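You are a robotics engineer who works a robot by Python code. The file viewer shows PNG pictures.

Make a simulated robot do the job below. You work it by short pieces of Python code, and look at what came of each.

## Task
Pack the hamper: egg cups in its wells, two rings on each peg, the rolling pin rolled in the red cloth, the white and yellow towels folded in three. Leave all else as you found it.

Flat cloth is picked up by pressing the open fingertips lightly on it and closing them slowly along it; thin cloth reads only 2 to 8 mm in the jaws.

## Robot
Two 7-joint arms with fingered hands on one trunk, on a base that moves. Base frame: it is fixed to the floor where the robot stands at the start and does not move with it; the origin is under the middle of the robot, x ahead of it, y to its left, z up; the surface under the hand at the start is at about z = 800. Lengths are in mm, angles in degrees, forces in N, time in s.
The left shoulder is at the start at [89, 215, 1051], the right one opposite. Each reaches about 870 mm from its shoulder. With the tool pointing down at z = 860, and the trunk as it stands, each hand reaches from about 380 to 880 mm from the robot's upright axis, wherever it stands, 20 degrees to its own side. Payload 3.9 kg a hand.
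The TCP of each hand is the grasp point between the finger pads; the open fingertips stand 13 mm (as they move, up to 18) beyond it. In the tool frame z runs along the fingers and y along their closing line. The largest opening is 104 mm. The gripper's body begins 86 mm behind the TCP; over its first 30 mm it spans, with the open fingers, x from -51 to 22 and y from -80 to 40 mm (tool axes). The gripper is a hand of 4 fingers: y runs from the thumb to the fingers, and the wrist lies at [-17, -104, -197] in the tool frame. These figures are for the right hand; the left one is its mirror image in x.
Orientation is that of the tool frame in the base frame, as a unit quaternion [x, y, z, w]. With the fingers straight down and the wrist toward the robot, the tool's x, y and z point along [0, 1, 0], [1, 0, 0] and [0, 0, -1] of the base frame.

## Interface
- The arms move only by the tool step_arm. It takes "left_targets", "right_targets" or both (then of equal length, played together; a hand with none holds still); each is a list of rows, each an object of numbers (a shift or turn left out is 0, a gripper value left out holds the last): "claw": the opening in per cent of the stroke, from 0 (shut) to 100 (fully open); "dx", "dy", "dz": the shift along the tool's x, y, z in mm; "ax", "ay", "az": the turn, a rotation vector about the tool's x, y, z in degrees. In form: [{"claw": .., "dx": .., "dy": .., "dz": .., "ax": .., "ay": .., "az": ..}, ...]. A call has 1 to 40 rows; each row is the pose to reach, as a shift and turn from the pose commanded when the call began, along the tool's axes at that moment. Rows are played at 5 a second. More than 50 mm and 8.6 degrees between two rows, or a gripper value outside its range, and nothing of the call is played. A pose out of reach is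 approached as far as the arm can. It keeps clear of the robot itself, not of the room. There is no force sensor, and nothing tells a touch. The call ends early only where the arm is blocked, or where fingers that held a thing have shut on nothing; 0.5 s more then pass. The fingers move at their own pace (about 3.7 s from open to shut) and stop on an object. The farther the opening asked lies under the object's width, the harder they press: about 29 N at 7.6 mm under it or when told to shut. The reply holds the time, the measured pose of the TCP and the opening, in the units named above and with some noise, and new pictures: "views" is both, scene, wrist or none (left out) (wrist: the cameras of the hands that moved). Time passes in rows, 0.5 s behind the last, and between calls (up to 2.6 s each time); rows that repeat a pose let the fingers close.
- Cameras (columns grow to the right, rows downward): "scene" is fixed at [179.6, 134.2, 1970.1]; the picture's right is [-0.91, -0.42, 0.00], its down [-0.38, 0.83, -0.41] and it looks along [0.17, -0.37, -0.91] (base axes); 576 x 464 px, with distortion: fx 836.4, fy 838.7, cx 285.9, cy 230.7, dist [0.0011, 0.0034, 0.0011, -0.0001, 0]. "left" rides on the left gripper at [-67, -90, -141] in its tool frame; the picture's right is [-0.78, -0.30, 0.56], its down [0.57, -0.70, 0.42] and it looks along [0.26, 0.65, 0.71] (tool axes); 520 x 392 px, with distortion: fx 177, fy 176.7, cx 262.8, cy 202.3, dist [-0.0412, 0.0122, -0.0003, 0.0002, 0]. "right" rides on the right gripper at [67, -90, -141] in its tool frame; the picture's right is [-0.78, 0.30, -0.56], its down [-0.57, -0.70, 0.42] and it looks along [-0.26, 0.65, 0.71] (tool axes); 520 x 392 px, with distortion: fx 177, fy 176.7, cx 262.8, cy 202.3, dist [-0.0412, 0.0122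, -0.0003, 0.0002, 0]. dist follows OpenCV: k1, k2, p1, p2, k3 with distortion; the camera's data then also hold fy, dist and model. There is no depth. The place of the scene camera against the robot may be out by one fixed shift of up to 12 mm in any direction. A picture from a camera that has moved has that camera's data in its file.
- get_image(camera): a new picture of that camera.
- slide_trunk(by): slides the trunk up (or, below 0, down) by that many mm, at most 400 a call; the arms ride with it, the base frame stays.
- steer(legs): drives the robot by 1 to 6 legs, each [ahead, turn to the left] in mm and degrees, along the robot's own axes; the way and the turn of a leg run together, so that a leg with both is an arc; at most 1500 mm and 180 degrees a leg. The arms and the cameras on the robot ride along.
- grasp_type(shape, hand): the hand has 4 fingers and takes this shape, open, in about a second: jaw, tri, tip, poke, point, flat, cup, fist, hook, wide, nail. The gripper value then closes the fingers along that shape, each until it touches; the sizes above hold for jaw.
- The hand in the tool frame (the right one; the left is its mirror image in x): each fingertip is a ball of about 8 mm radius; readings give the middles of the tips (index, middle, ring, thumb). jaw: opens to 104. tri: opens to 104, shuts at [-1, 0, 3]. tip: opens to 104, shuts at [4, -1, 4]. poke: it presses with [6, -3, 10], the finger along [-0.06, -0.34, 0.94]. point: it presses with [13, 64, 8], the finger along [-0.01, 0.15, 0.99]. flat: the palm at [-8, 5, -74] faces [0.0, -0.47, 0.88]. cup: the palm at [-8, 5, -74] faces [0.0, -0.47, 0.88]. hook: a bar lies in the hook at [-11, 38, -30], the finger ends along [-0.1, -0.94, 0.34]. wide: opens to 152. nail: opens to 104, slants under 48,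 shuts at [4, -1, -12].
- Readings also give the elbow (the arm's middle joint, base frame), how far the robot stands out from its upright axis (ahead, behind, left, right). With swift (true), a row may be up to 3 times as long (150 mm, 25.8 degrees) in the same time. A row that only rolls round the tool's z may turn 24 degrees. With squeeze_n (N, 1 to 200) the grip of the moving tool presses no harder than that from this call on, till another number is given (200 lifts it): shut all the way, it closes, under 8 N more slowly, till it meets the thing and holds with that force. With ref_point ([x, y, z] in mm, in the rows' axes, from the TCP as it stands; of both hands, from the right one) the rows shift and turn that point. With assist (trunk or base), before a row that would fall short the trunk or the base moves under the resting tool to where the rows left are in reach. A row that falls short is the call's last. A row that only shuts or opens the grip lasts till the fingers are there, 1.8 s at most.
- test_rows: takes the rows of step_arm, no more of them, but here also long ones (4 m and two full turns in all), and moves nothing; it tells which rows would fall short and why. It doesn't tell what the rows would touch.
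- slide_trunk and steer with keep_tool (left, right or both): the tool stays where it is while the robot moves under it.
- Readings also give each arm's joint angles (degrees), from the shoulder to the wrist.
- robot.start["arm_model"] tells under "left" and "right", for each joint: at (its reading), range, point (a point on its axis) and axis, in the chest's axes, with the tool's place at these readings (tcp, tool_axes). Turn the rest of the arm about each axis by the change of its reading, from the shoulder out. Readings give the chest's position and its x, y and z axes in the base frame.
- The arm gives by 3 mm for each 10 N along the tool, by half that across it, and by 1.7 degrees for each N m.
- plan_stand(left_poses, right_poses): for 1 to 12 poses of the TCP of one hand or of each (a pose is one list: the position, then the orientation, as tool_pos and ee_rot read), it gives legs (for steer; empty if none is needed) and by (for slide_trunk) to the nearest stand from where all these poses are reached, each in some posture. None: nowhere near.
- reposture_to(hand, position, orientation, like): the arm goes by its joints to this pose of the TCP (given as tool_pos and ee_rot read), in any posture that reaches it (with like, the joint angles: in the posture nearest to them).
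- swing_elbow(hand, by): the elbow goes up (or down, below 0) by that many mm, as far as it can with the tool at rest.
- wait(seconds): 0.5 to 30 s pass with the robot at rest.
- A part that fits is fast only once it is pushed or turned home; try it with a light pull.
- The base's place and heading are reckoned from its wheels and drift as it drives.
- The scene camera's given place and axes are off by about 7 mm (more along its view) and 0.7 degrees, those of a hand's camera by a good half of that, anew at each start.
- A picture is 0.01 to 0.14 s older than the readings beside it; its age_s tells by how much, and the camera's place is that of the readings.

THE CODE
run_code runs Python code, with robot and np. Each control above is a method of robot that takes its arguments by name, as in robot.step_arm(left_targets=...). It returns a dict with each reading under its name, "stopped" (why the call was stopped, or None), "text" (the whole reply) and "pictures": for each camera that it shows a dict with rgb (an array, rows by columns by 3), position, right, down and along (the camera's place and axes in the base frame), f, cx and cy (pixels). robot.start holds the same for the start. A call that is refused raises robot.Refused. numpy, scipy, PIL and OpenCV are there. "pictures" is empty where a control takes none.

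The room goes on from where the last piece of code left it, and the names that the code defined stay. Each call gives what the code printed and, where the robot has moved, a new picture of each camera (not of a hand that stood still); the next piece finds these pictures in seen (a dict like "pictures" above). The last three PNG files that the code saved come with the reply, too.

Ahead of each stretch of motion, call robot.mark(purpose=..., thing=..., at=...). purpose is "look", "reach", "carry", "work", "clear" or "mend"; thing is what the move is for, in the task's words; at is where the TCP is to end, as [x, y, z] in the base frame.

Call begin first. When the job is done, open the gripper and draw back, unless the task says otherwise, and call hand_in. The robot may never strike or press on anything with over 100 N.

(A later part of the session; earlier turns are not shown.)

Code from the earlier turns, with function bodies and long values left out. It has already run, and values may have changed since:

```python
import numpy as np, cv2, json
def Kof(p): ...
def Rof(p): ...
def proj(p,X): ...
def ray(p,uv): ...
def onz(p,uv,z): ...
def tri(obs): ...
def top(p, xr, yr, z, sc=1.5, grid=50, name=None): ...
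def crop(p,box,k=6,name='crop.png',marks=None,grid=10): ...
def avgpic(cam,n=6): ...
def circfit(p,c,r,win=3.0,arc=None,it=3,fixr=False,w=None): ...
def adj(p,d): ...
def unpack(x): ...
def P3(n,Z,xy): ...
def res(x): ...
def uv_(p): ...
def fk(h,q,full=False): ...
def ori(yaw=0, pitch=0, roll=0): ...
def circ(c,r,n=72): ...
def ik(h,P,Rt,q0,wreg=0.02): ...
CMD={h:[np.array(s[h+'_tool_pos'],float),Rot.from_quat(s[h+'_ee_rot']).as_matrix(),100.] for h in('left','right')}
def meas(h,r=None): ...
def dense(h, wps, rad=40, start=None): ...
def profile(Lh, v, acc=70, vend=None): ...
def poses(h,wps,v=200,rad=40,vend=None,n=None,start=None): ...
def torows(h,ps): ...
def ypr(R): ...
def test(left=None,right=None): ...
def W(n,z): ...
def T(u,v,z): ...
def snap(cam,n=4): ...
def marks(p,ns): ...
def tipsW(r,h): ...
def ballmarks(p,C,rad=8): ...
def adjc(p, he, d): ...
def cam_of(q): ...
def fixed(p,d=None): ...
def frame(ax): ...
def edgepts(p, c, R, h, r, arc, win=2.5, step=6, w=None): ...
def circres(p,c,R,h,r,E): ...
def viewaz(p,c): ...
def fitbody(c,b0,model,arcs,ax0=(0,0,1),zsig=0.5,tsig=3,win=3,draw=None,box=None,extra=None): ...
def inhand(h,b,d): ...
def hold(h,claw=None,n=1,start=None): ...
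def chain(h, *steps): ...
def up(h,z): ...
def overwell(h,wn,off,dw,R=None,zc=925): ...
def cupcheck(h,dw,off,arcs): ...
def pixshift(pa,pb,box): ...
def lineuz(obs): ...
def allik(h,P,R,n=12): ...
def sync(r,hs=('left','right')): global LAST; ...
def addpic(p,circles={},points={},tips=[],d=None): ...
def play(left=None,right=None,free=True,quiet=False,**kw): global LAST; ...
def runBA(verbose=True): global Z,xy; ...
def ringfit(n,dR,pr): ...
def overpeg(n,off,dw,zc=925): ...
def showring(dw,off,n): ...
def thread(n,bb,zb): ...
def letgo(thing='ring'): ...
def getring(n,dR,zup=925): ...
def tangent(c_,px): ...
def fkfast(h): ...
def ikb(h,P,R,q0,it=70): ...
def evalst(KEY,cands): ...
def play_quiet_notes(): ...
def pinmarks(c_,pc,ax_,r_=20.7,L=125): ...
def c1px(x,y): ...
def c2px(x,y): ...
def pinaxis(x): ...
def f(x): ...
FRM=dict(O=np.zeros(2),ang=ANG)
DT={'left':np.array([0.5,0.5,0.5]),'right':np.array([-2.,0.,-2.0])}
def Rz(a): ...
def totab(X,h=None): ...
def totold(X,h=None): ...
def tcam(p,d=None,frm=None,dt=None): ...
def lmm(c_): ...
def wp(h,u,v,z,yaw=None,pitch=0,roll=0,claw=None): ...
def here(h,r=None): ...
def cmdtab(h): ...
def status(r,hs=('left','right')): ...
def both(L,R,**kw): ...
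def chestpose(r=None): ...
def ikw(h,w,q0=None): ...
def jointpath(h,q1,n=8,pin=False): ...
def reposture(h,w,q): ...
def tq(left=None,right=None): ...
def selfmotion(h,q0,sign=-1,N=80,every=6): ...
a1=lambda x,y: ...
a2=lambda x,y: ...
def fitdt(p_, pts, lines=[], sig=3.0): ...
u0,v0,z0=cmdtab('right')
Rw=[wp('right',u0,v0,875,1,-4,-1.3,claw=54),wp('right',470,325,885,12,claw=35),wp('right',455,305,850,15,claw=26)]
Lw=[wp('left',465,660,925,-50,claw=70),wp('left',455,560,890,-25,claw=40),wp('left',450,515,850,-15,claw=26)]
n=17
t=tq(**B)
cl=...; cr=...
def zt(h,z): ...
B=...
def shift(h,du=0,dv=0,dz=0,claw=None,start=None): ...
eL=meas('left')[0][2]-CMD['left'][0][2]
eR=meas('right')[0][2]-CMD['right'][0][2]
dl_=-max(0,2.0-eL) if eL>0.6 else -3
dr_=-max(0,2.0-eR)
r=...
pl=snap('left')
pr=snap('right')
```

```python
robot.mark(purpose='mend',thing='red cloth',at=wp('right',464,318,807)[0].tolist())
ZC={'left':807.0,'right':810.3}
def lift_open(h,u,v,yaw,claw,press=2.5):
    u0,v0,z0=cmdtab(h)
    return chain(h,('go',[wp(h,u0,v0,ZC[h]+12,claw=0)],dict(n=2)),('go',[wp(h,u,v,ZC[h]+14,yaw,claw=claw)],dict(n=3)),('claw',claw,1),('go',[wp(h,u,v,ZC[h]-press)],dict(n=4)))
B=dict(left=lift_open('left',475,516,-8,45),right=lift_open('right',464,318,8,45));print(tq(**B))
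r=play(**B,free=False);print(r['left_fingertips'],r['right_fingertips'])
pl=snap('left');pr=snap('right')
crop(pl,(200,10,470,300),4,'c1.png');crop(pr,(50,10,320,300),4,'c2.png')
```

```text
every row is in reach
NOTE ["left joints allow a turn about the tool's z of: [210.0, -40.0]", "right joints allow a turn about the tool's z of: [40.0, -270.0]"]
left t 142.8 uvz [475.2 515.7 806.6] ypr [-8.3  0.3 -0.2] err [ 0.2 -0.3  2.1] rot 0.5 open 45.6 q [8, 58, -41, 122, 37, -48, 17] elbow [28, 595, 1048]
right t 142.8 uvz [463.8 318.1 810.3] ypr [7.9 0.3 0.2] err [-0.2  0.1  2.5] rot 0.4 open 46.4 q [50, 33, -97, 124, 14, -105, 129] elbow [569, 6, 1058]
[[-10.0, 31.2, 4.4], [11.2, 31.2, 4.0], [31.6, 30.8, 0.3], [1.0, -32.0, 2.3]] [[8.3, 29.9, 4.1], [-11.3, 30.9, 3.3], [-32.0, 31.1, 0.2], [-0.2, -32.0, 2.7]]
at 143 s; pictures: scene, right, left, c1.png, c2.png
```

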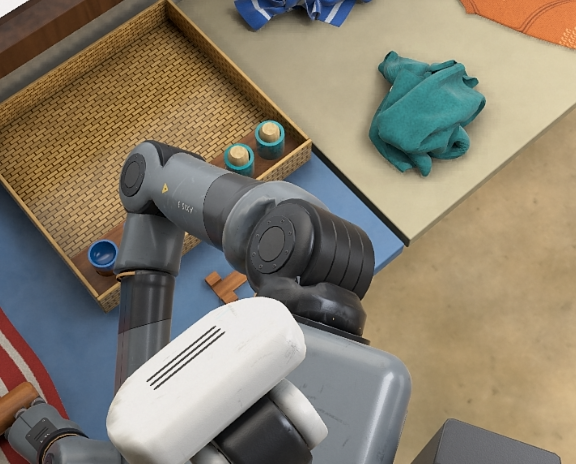

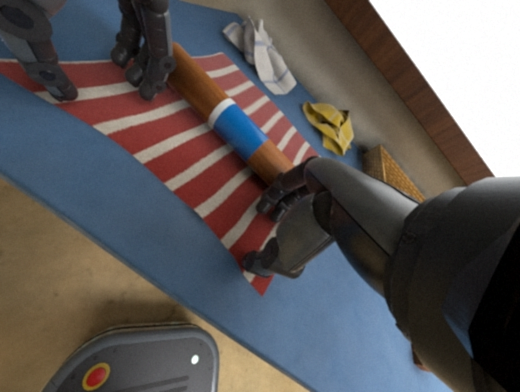

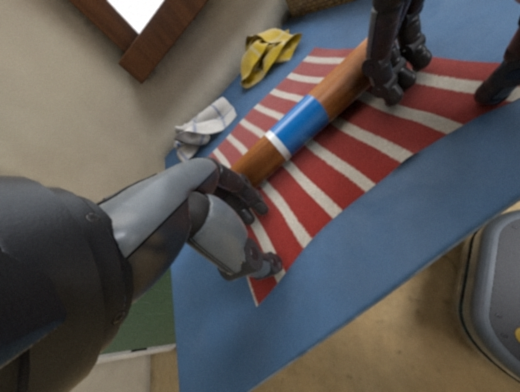

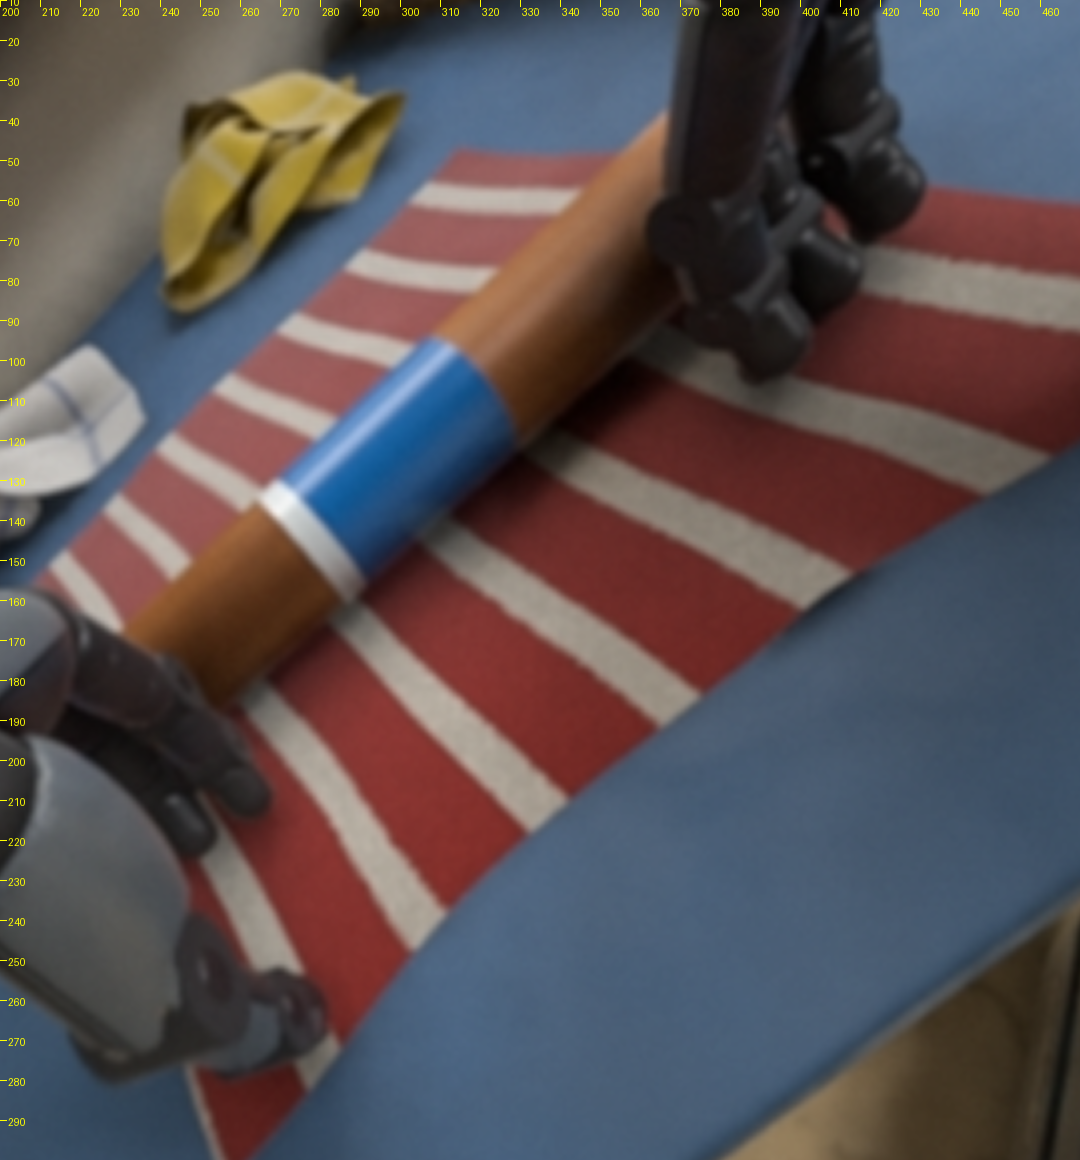

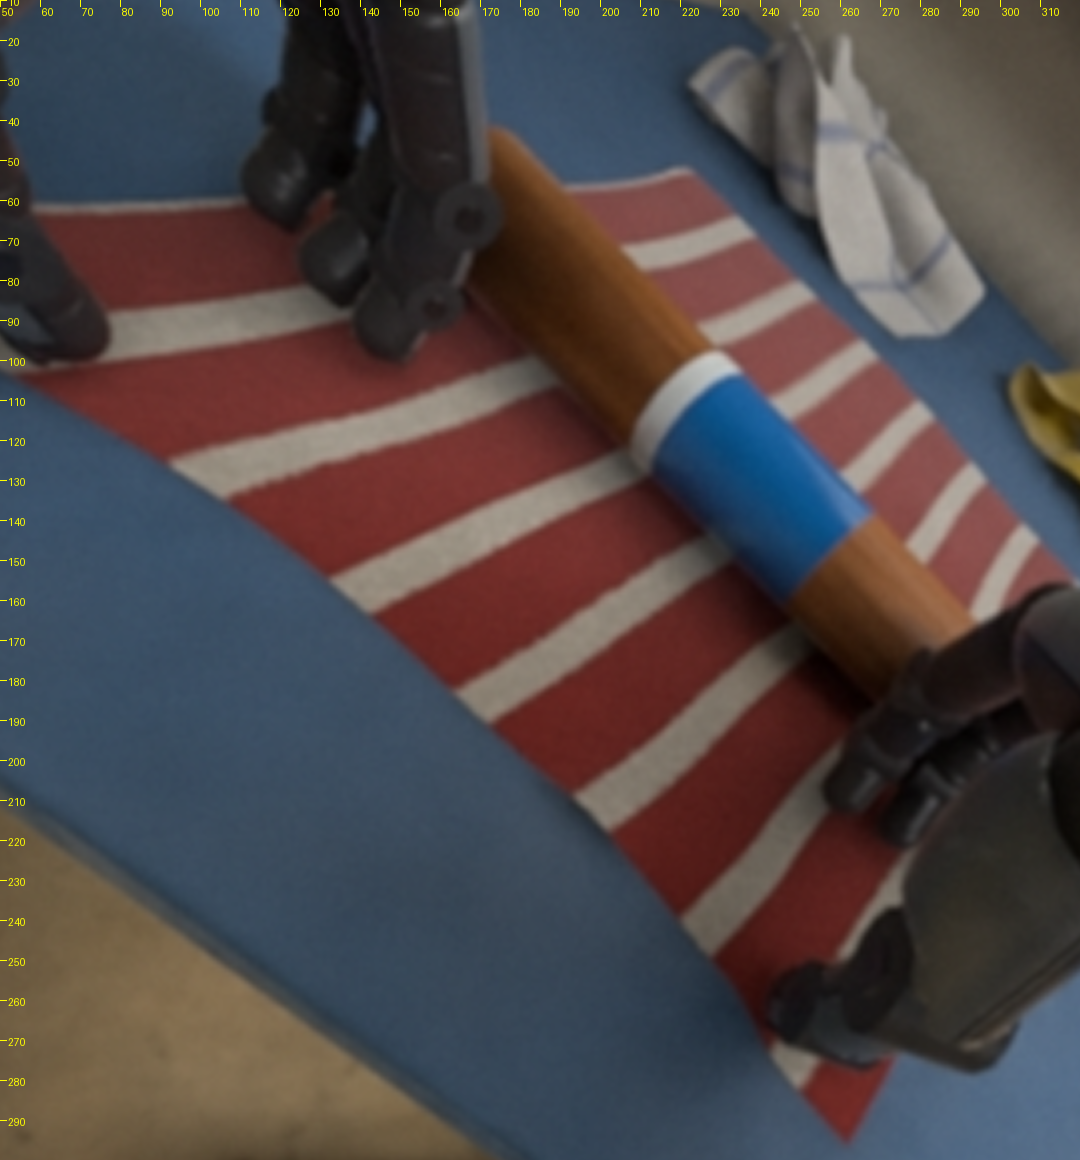

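```python
robot.mark(purpose='work',thing='red cloth',at=CMD['right'][0].tolist())
cs_=(42,39,36,33,30,27,24)
r=play(left=[shift('left',claw=c) for c in cs_],right=[shift('right',claw=c) for c in cs_],free=False);print(r['left_fingertips'],r['right_fingertips'])
pl=snap('left');pr=snap('right')
crop(pl,(200,10,520,310),4,'c1.png');crop(pr,(0,10,320,310),4,'c2.png')
```

```text
NOTE ["left joints allow a turn about the tool's z of: [210.0, -40.0]", "right joints allow a turn about the tool's z of: [40.0, -270.0]"]
left t 145.3 uvz [475.2 515.5 805.9] ypr [-7.8  0.1 -0.1] err [ 0.2 -0.5  1.4] rot 0.2 open 18.3 q [8, 58, -41, 122, 36, -48, 18] elbow [27, 594, 1047]
right t 145.3 uvz [463.9 318.  809.1] ypr [7.9 0.2 0. ] err [-0.1  0.   1.3] rot 0.2 open 20.3 q [50, 33, -97, 124, 14, -104, 129] elbow [569, 6, 1058]
[[-8.6, 13.8, 2.7], [11.2, 16.8, 2.4], [29.7, 12.3, -0.4], [-0.3, -12.1, 0.8]] [[8.1, 13.9, 2.2], [-10.4, 17.2, 3.0], [-31.3, 13.9, 0.9], [0.6, -9.9, 0.3]]
at 146 s; pictures: scene, right, left, c1.png, c2.png
```

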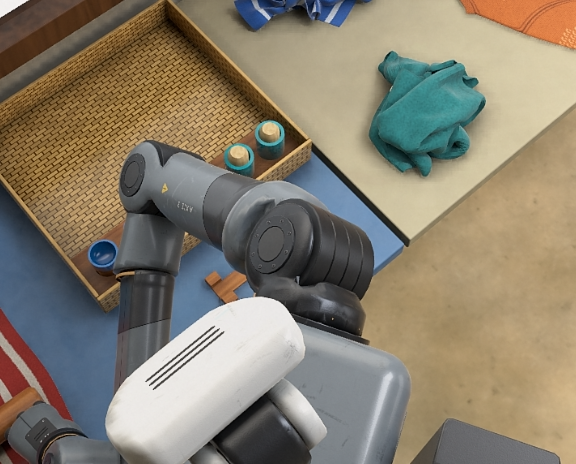

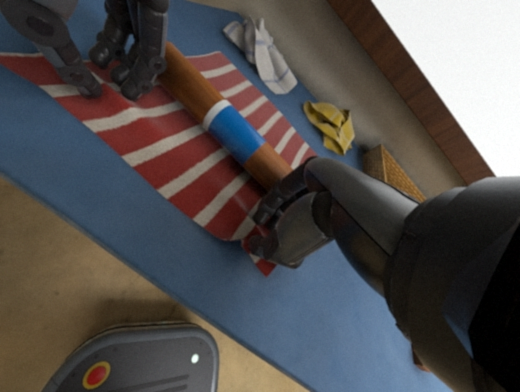

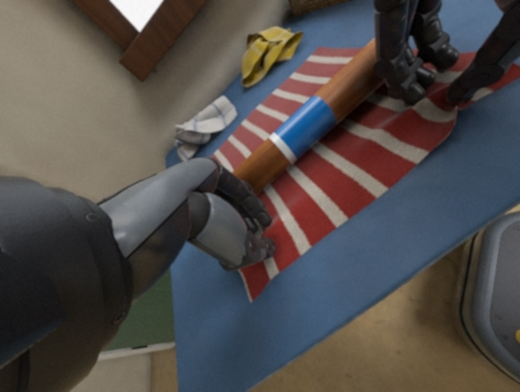

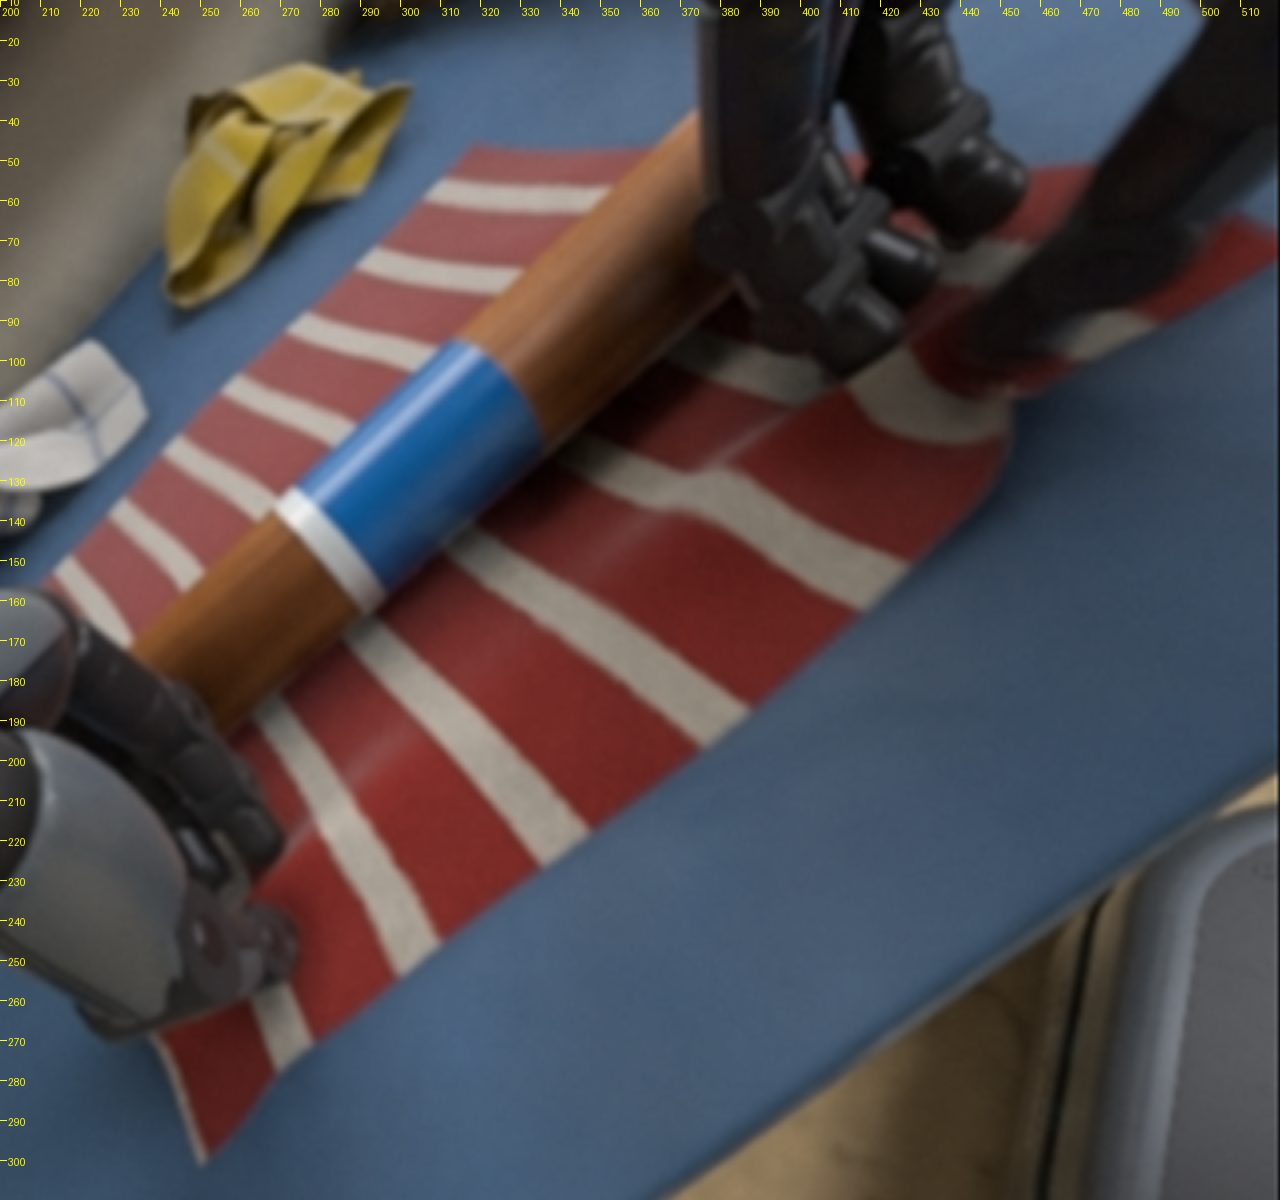

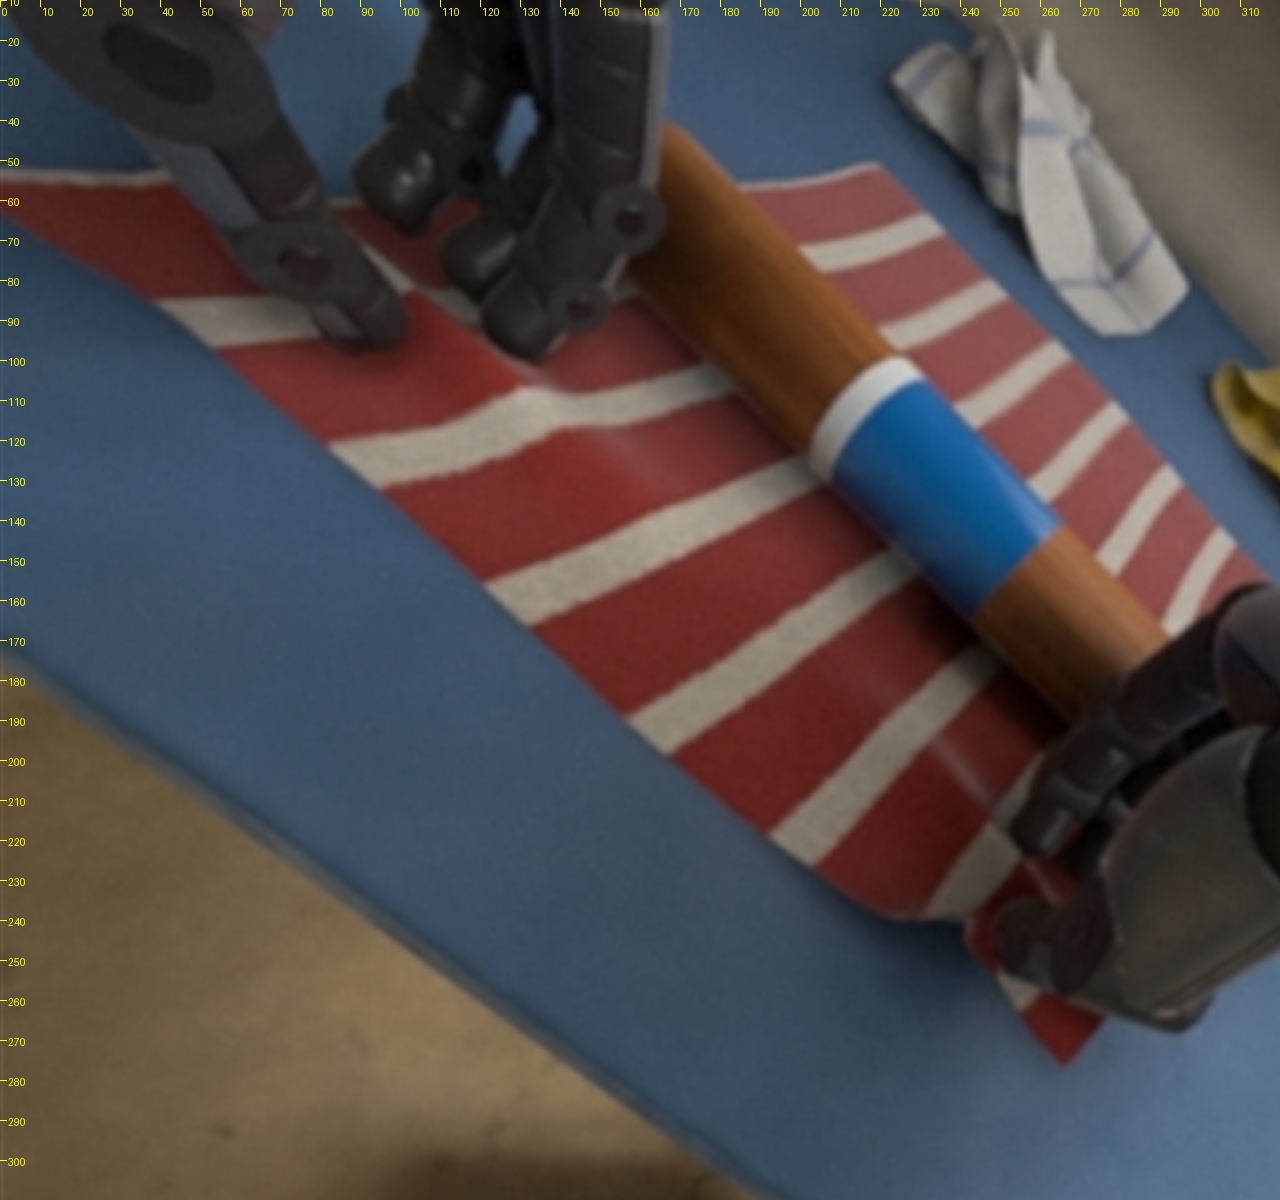

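```python
cs_=(20,17,14,11,8,5,2,0,0,0)
r=play(left=[shift('left',dz=-1.2,claw=c) for c in cs_],right=[shift('right',dz=-1.2,claw=c) for c in cs_],free=False);print(r['left_fingertips'],r['right_fingertips'])
pl=snap('left');pr=snap('right')
crop(pl,(200,10,520,310),4,'c1.png');crop(pr,(0,10,320,310),4,'c2.png')
```

```text
NOTE ["left joints allow a turn about the tool's z of: [210.0, -40.0]", "right joints allow a turn about the tool's z of: [40.0, -270.0]"]
left t 148.6 uvz [475.4 514.8 806.5] ypr [-7.8  0.3 -0.2] err [ 0.4 -1.2  3.2] rot 0.4 open 2.0 q [8, 57, -41, 122, 36, -48, 18] elbow [27, 594, 1047]
right t 148.6 uvz [464.1 318.5 810.1] ypr [8.  0.1 0.3] err [0.1 0.5 3.5] rot 0.4 open 4.3 q [50, 33, -97, 124, 14, -104, 129] elbow [569, 6, 1058]
[[-8.6, 9.1, 3.7], [10.8, 6.6, 3.2], [30.9, 5.1, 0.0], [0.2, -2.9, 0.3]] [[7.8, 9.3, 3.6], [-11.2, 9.2, 1.7], [-30.2, 5.3, 1.2], [-0.3, -2.1, 0.2]]
at 149 s; pictures: scene, right, left, c1.png, c2.png
```

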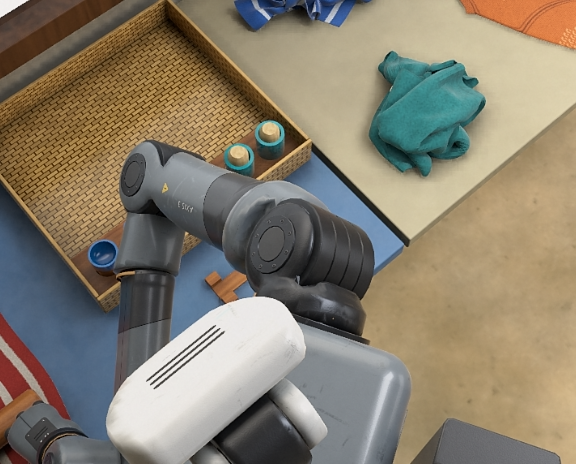

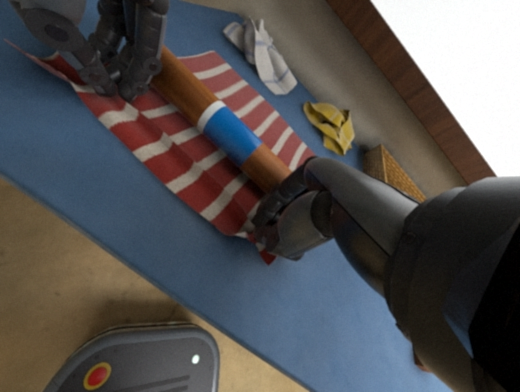

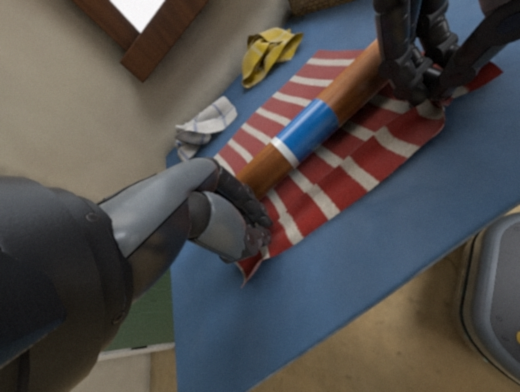

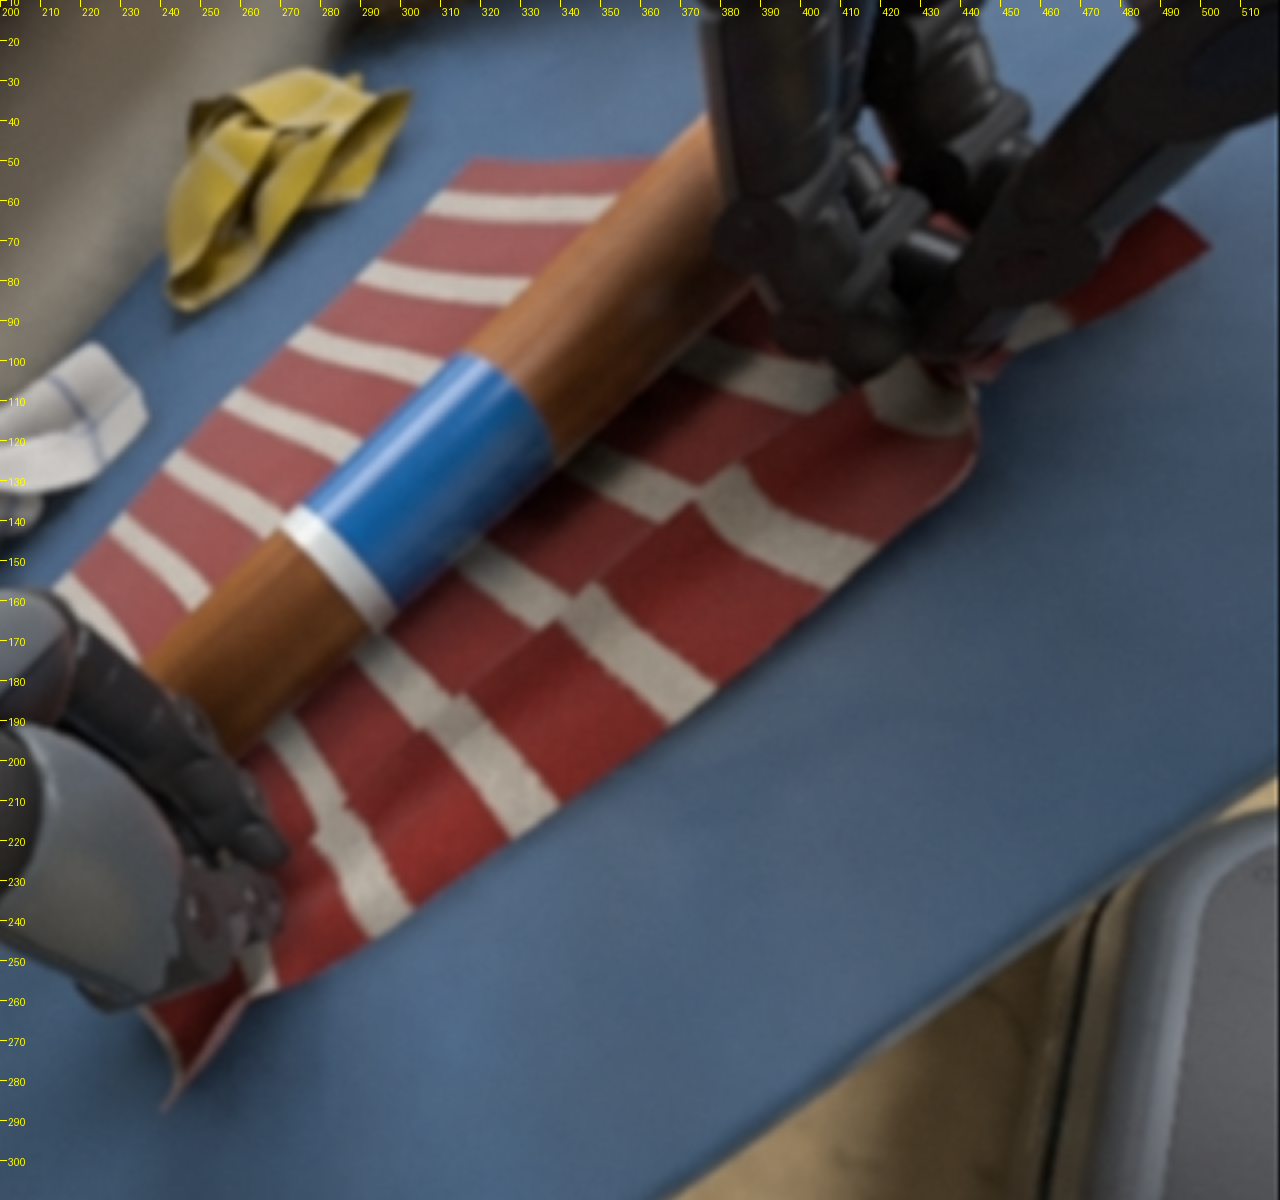

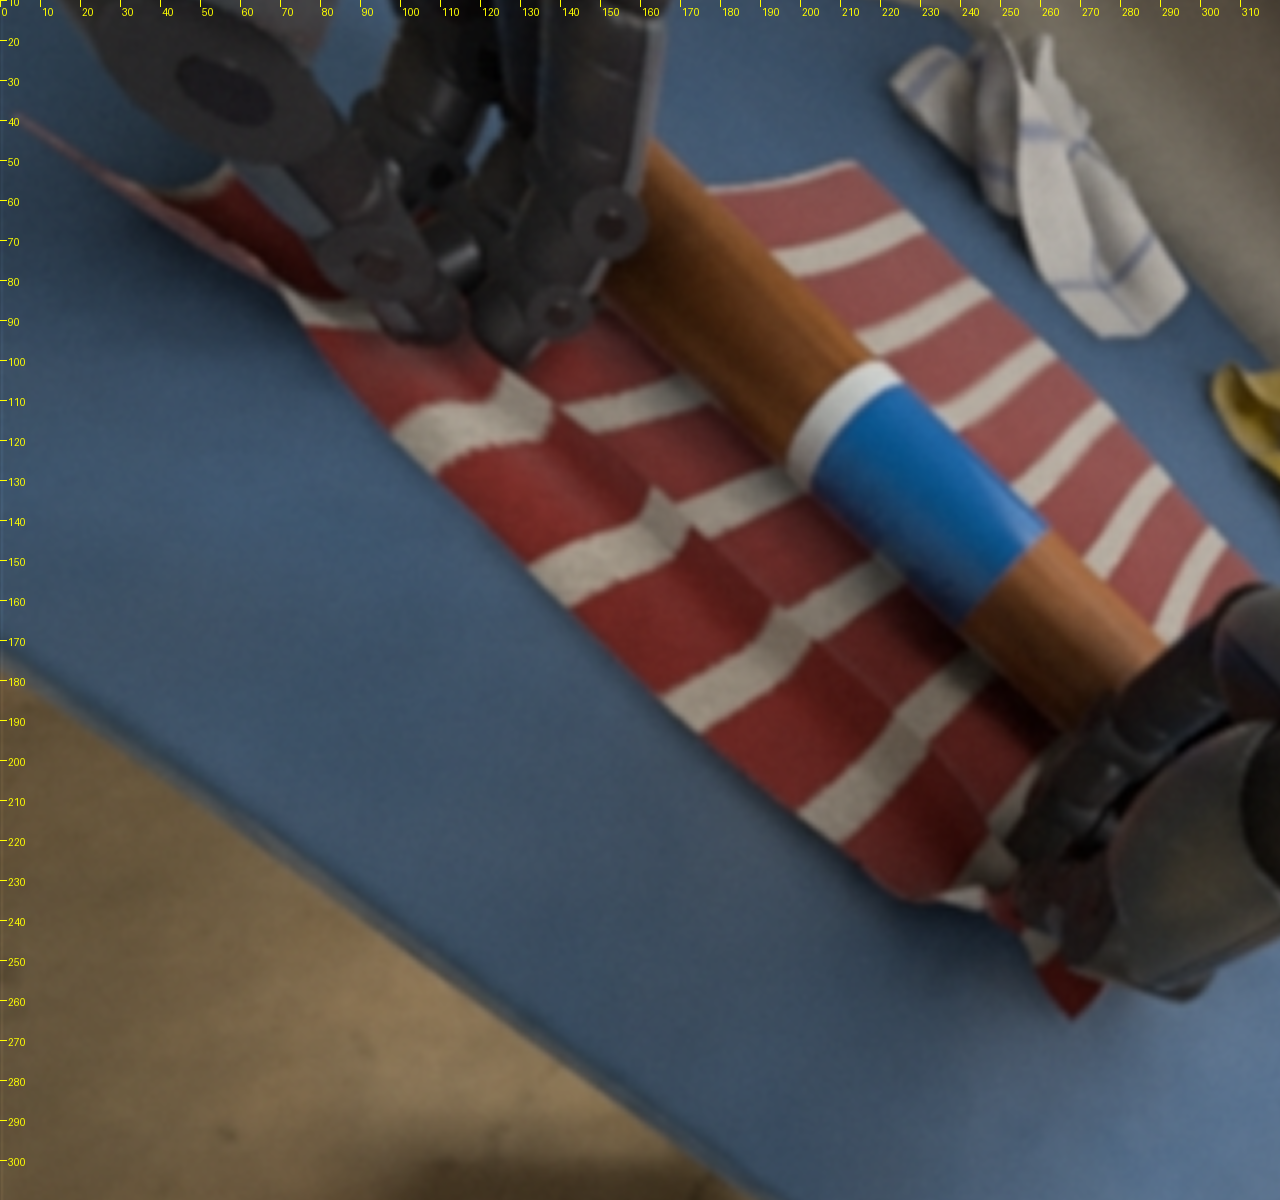

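```python
uL,vL,_=cmdtab('left');uR,vR,_=cmdtab('right')
robot.mark(purpose='work',thing='red cloth',at=wp('right',585,vR,858)[0].tolist())
B=both([wp('left',uL,vL,828),wp('left',492,vL,852),wp('left',525,vL,862)],[wp('right',uR,vR,830),wp('right',484,vR,854),wp('right',520,vR,864)],v=55,rad=20);print(tq(**B))
r=play(**B,free=False);print(r['left_fingertips'],r['right_fingertips'])
def two(boxl=(190,0,520,330),boxr=(0,0,330,330),k=4):
    global pl,pr,cl,cr
    pl=snap('left');pr=snap('right');pl['frm']=dict(FRM);pr['frm']=dict(FRM);cl,cr=tcam(pl),tcam(pr)
    crop(pl,boxl,k,'c1.png');crop(pr,boxr,k,'c2.png')
two()
```

```text
every row is in reach
NOTE ["left joints allow a turn about the tool's z of: [200.0, -40.0]", "right joints allow a turn about the tool's z of: [40.0, -120.0]"]
left t 151.3 uvz [524.9 515.3 862.3] ypr [-7.9  0.  -0.2] err [-0.1 -0.7  0.3] rot 0.2 open 0.8 q [19, 55, -40, 121, 43, -57, 19] elbow [76, 607, 1052]
right t 151.3 uvz [519.7 318.2 863.8] ypr [ 7.9 -0.2 -0. ] err [-0.3  0.2 -0.2] rot 0.2 open 3.1 q [55, 42, -89, 129, 22, -103, 122] elbow [591, -17, 1096]
[[-8.6, 9.1, 3.7], [10.8, 6.6, 3.2], [30.2, 3.7, 0.1], [0.7, -2.6, 1.2]] [[7.8, 9.3, 3.6], [-11.3, 8.6, 3.1], [-29.5, 4.3, 2.1], [-0.3, -2.1, 0.2]]
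at 152 s; pictures: scene, right, left, c1.png, c2.png
```

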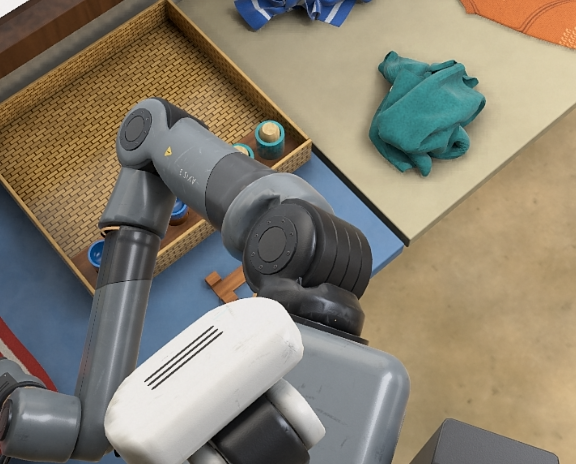

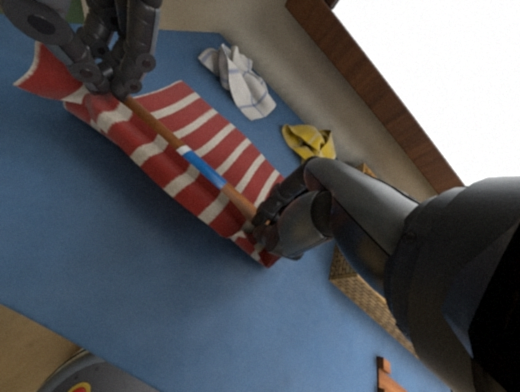

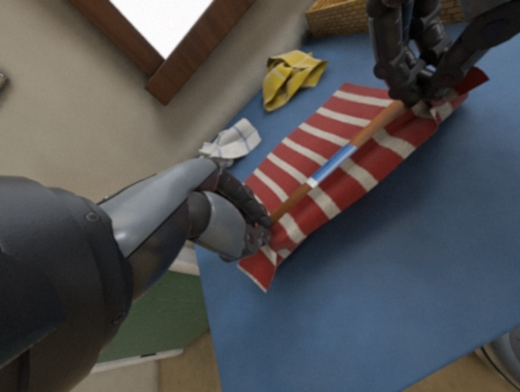

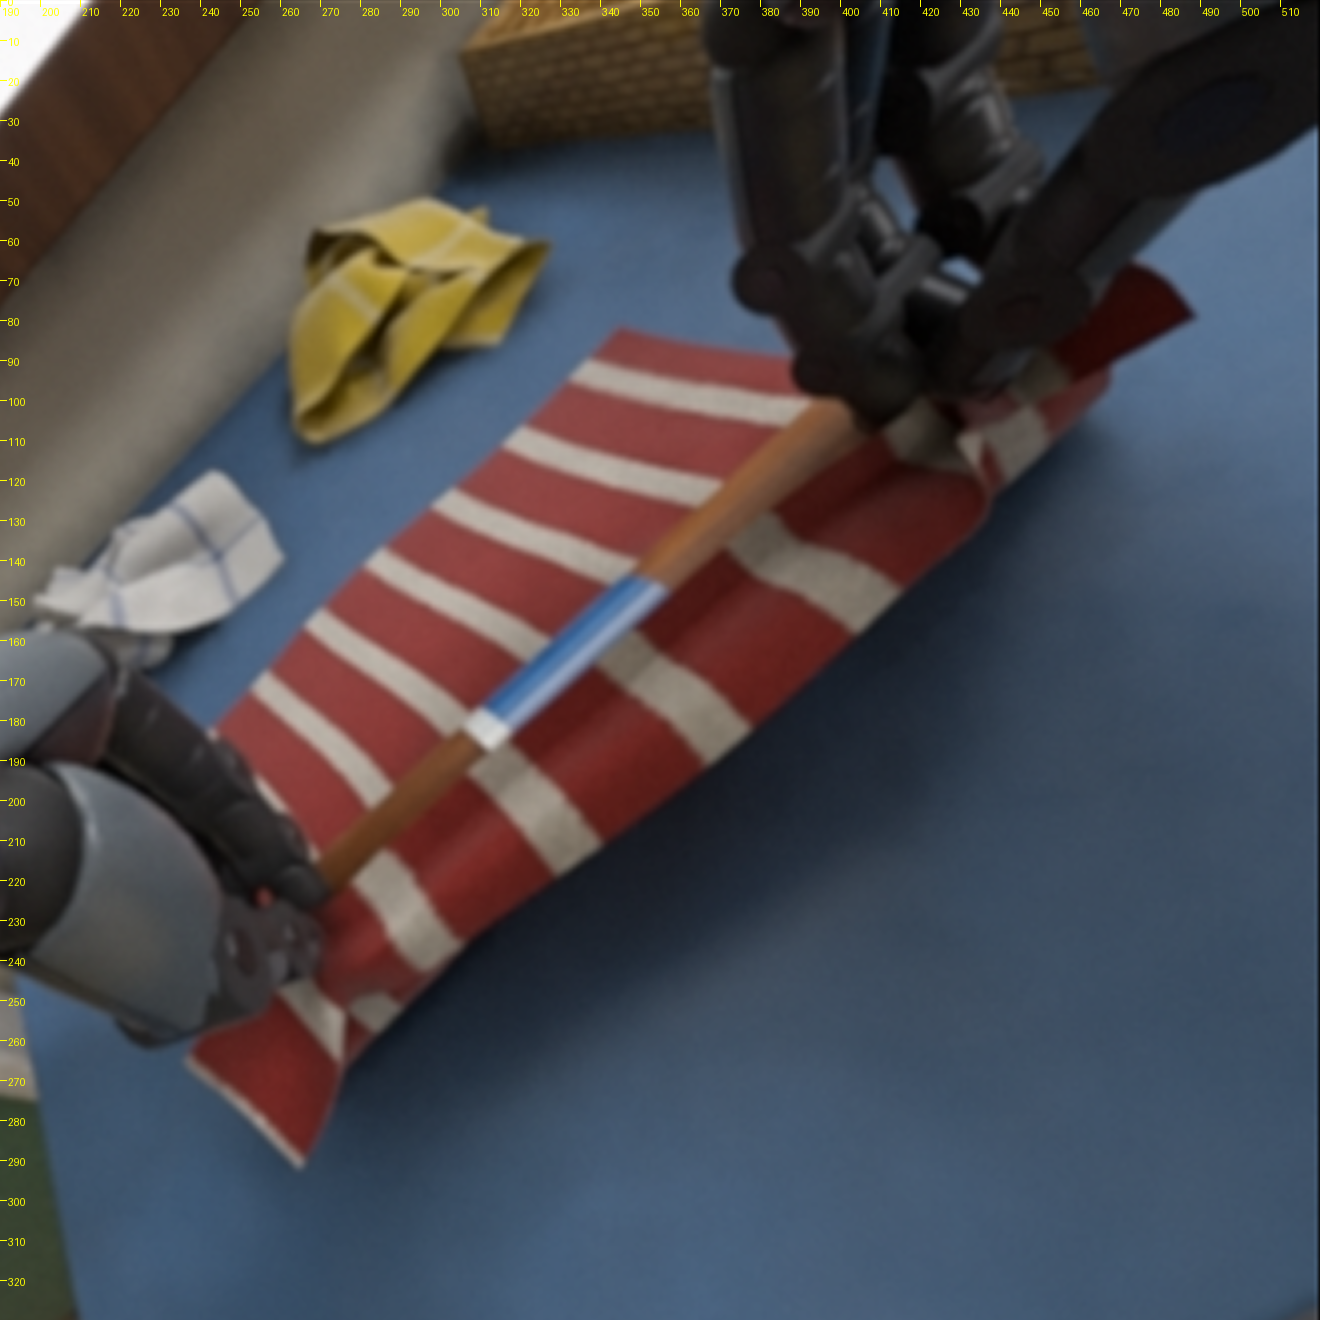

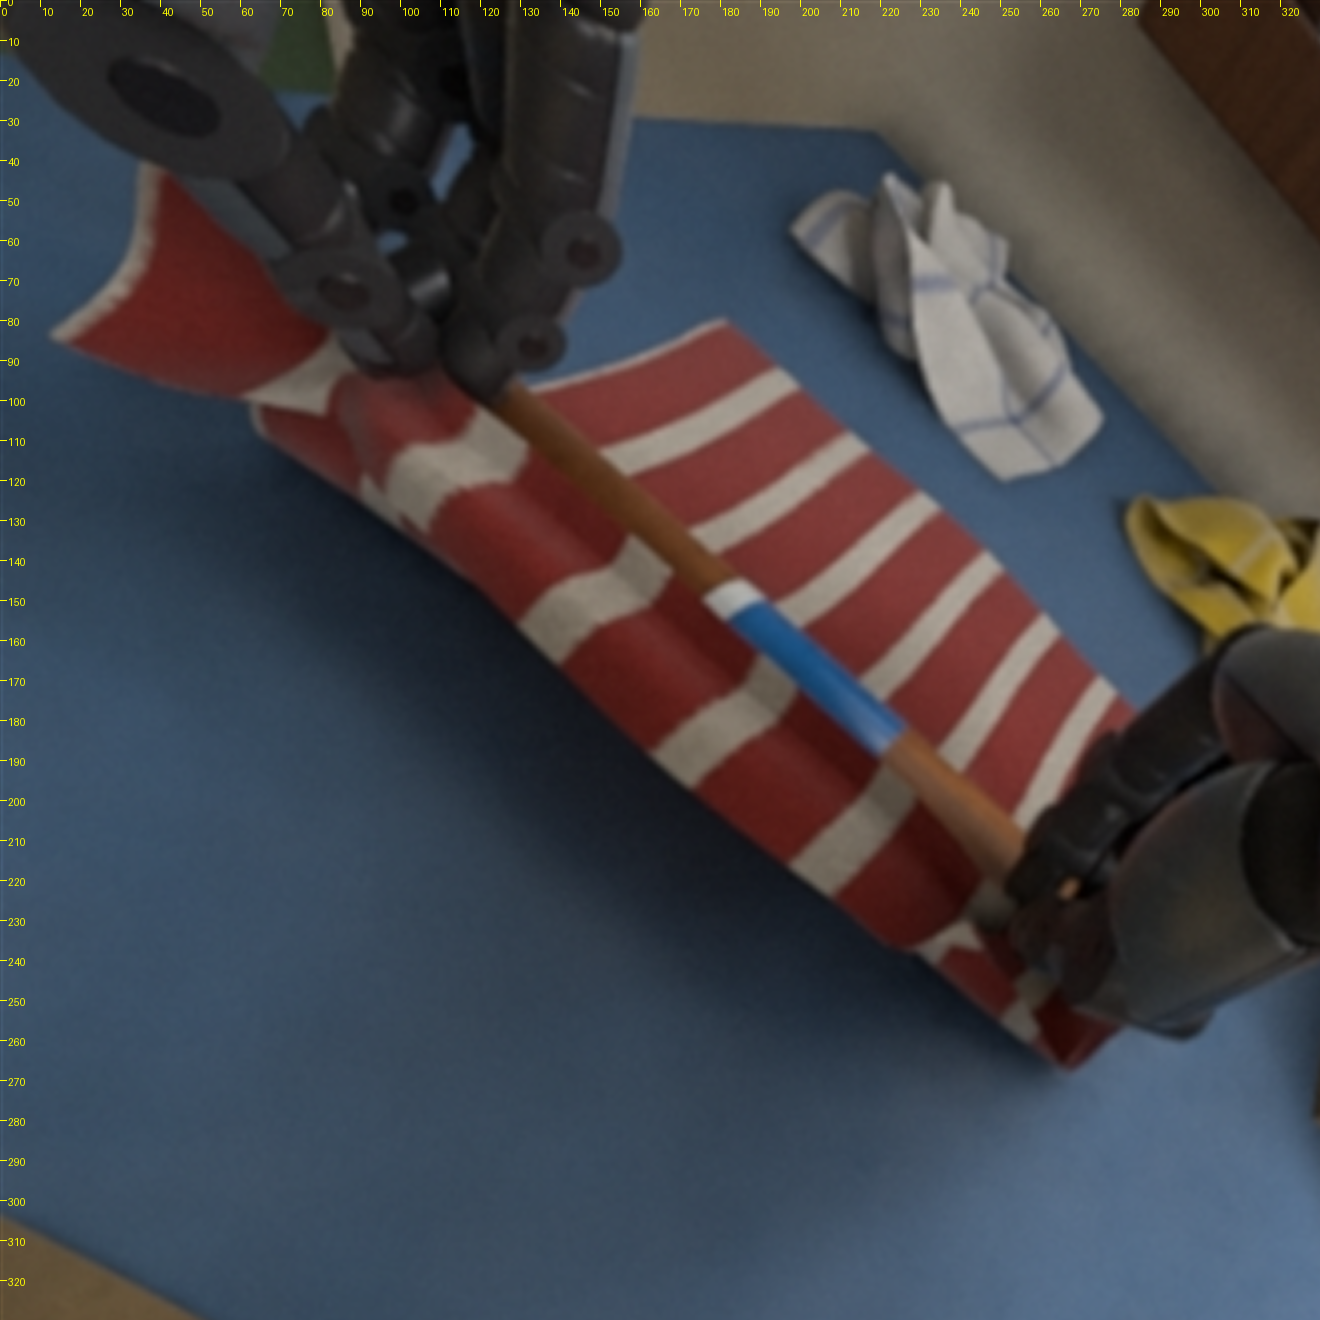

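```python
def axis_from_sil(c_,px,r_=20.7,zc=816.7,side=1):
    d_=ray(c_,px)[0];o_=c_['position'];d2=np.array([d_[0],d_[2]]);d2/=np.linalg.norm(d2)
    u_=o_[0]+(zc-o_[2])*d2[0]/d2[1]-side*r_/abs(d2[1]);t=((u_-o_[0])*d2[0]+(zc-o_[2])*d2[1])/np.hypot(d_[0],d_[2])
    return np.array([u_,o_[1]+t*d_[1]]).round(1)
a1=lambda x,y:(190+x/4,y/4);a2=lambda x,y:(x/4,y/4)
print([axis_from_sil(cl,a1(*x)) for x in[(325,855),(470,720),(640,570),(805,405)]],[axis_from_sil(cr,a2(*x)) for x in[(530,393),(735,580),(905,733),(1020,828)]])
print([onz(cl,a1(*x),796)[0][:2].round() for x in[(620,327),(440,495),(260,678)]],[onz(cr,a2(*x),796)[0][:2].round() for x in[(724,318),(930,495),(1105,680)]])
# crest and hem edge by two views
for a,b in[((655,650),(780,680)),((490,760),(640,545)),((725,750),(815,885)),((580,862),(672,778))]:
    print(tri([(cl,a1(*a)),(cr,a2(*b))]))
```

```text
[array([548.1, 502.7]), array([549.7, 441.2]), array([548.9, 376.3]), array([553.5, 312.3])] [array([549.6, 523.2]), array([548.9, 447.4]), array([548.9, 379.6]), array([551.4, 331.7])]
[array([703., 267.]), array([705., 371.]), array([700., 489.])] [array([700., 565.]), array([711., 452.]), array([703., 332.])]
(array([520.87434404, 406.62709409, 863.26441613]), [2.4537465774382063, 2.4537465774384155])
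(array([524.57166061, 449.33171221, 864.79904352]), [0.4287225897404184, 0.4287225897402058])
(array([558.84970323, 368.28925249, 718.88358888]), [1.0190366726665254, 1.0190366726666662])
(array([556.80479113, 439.75183711, 721.99878163]), [2.2207823195711094, 2.220782319570902])
at 152 s; pictures: none, as the robot has not moved
```

```python
B=both([wp('left',560,vL,861),wp('left',592,vL,856),wp('left',614,vL,844)],[wp('right',558,vR,863),wp('right',591,vR,858),wp('right',614,vR,846)],v=45,rad=20);print(tq(**B))
r=play(**B,free=False);two()
```

```text
every row is in reach
NOTE ["left joints allow a turn about the tool's z of: [110.0, -40.0]", "right joints allow a turn about the tool's z of: [70.0, -90.0]"]
left t 157.8 uvz [613.7 515.9 844.5] ypr [-8.1  0.  -0.2] err [-0.3 -0.1  0.5] rot 0.2 open 0.8 q [32, 42, -46, 102, 44, -56, 15] elbow [163, 590, 1038]
right t 157.8 uvz [613.7 318.4 846. ] ypr [ 7.9 -0.2 -0. ] err [-0.3  0.4  0. ] rot 0.2 open 3.1 q [55, 49, -86, 120, 23, -88, 114] elbow [598, -46, 1117]
at 158 s; pictures: scene, right, left, c1.png, c2.png
```

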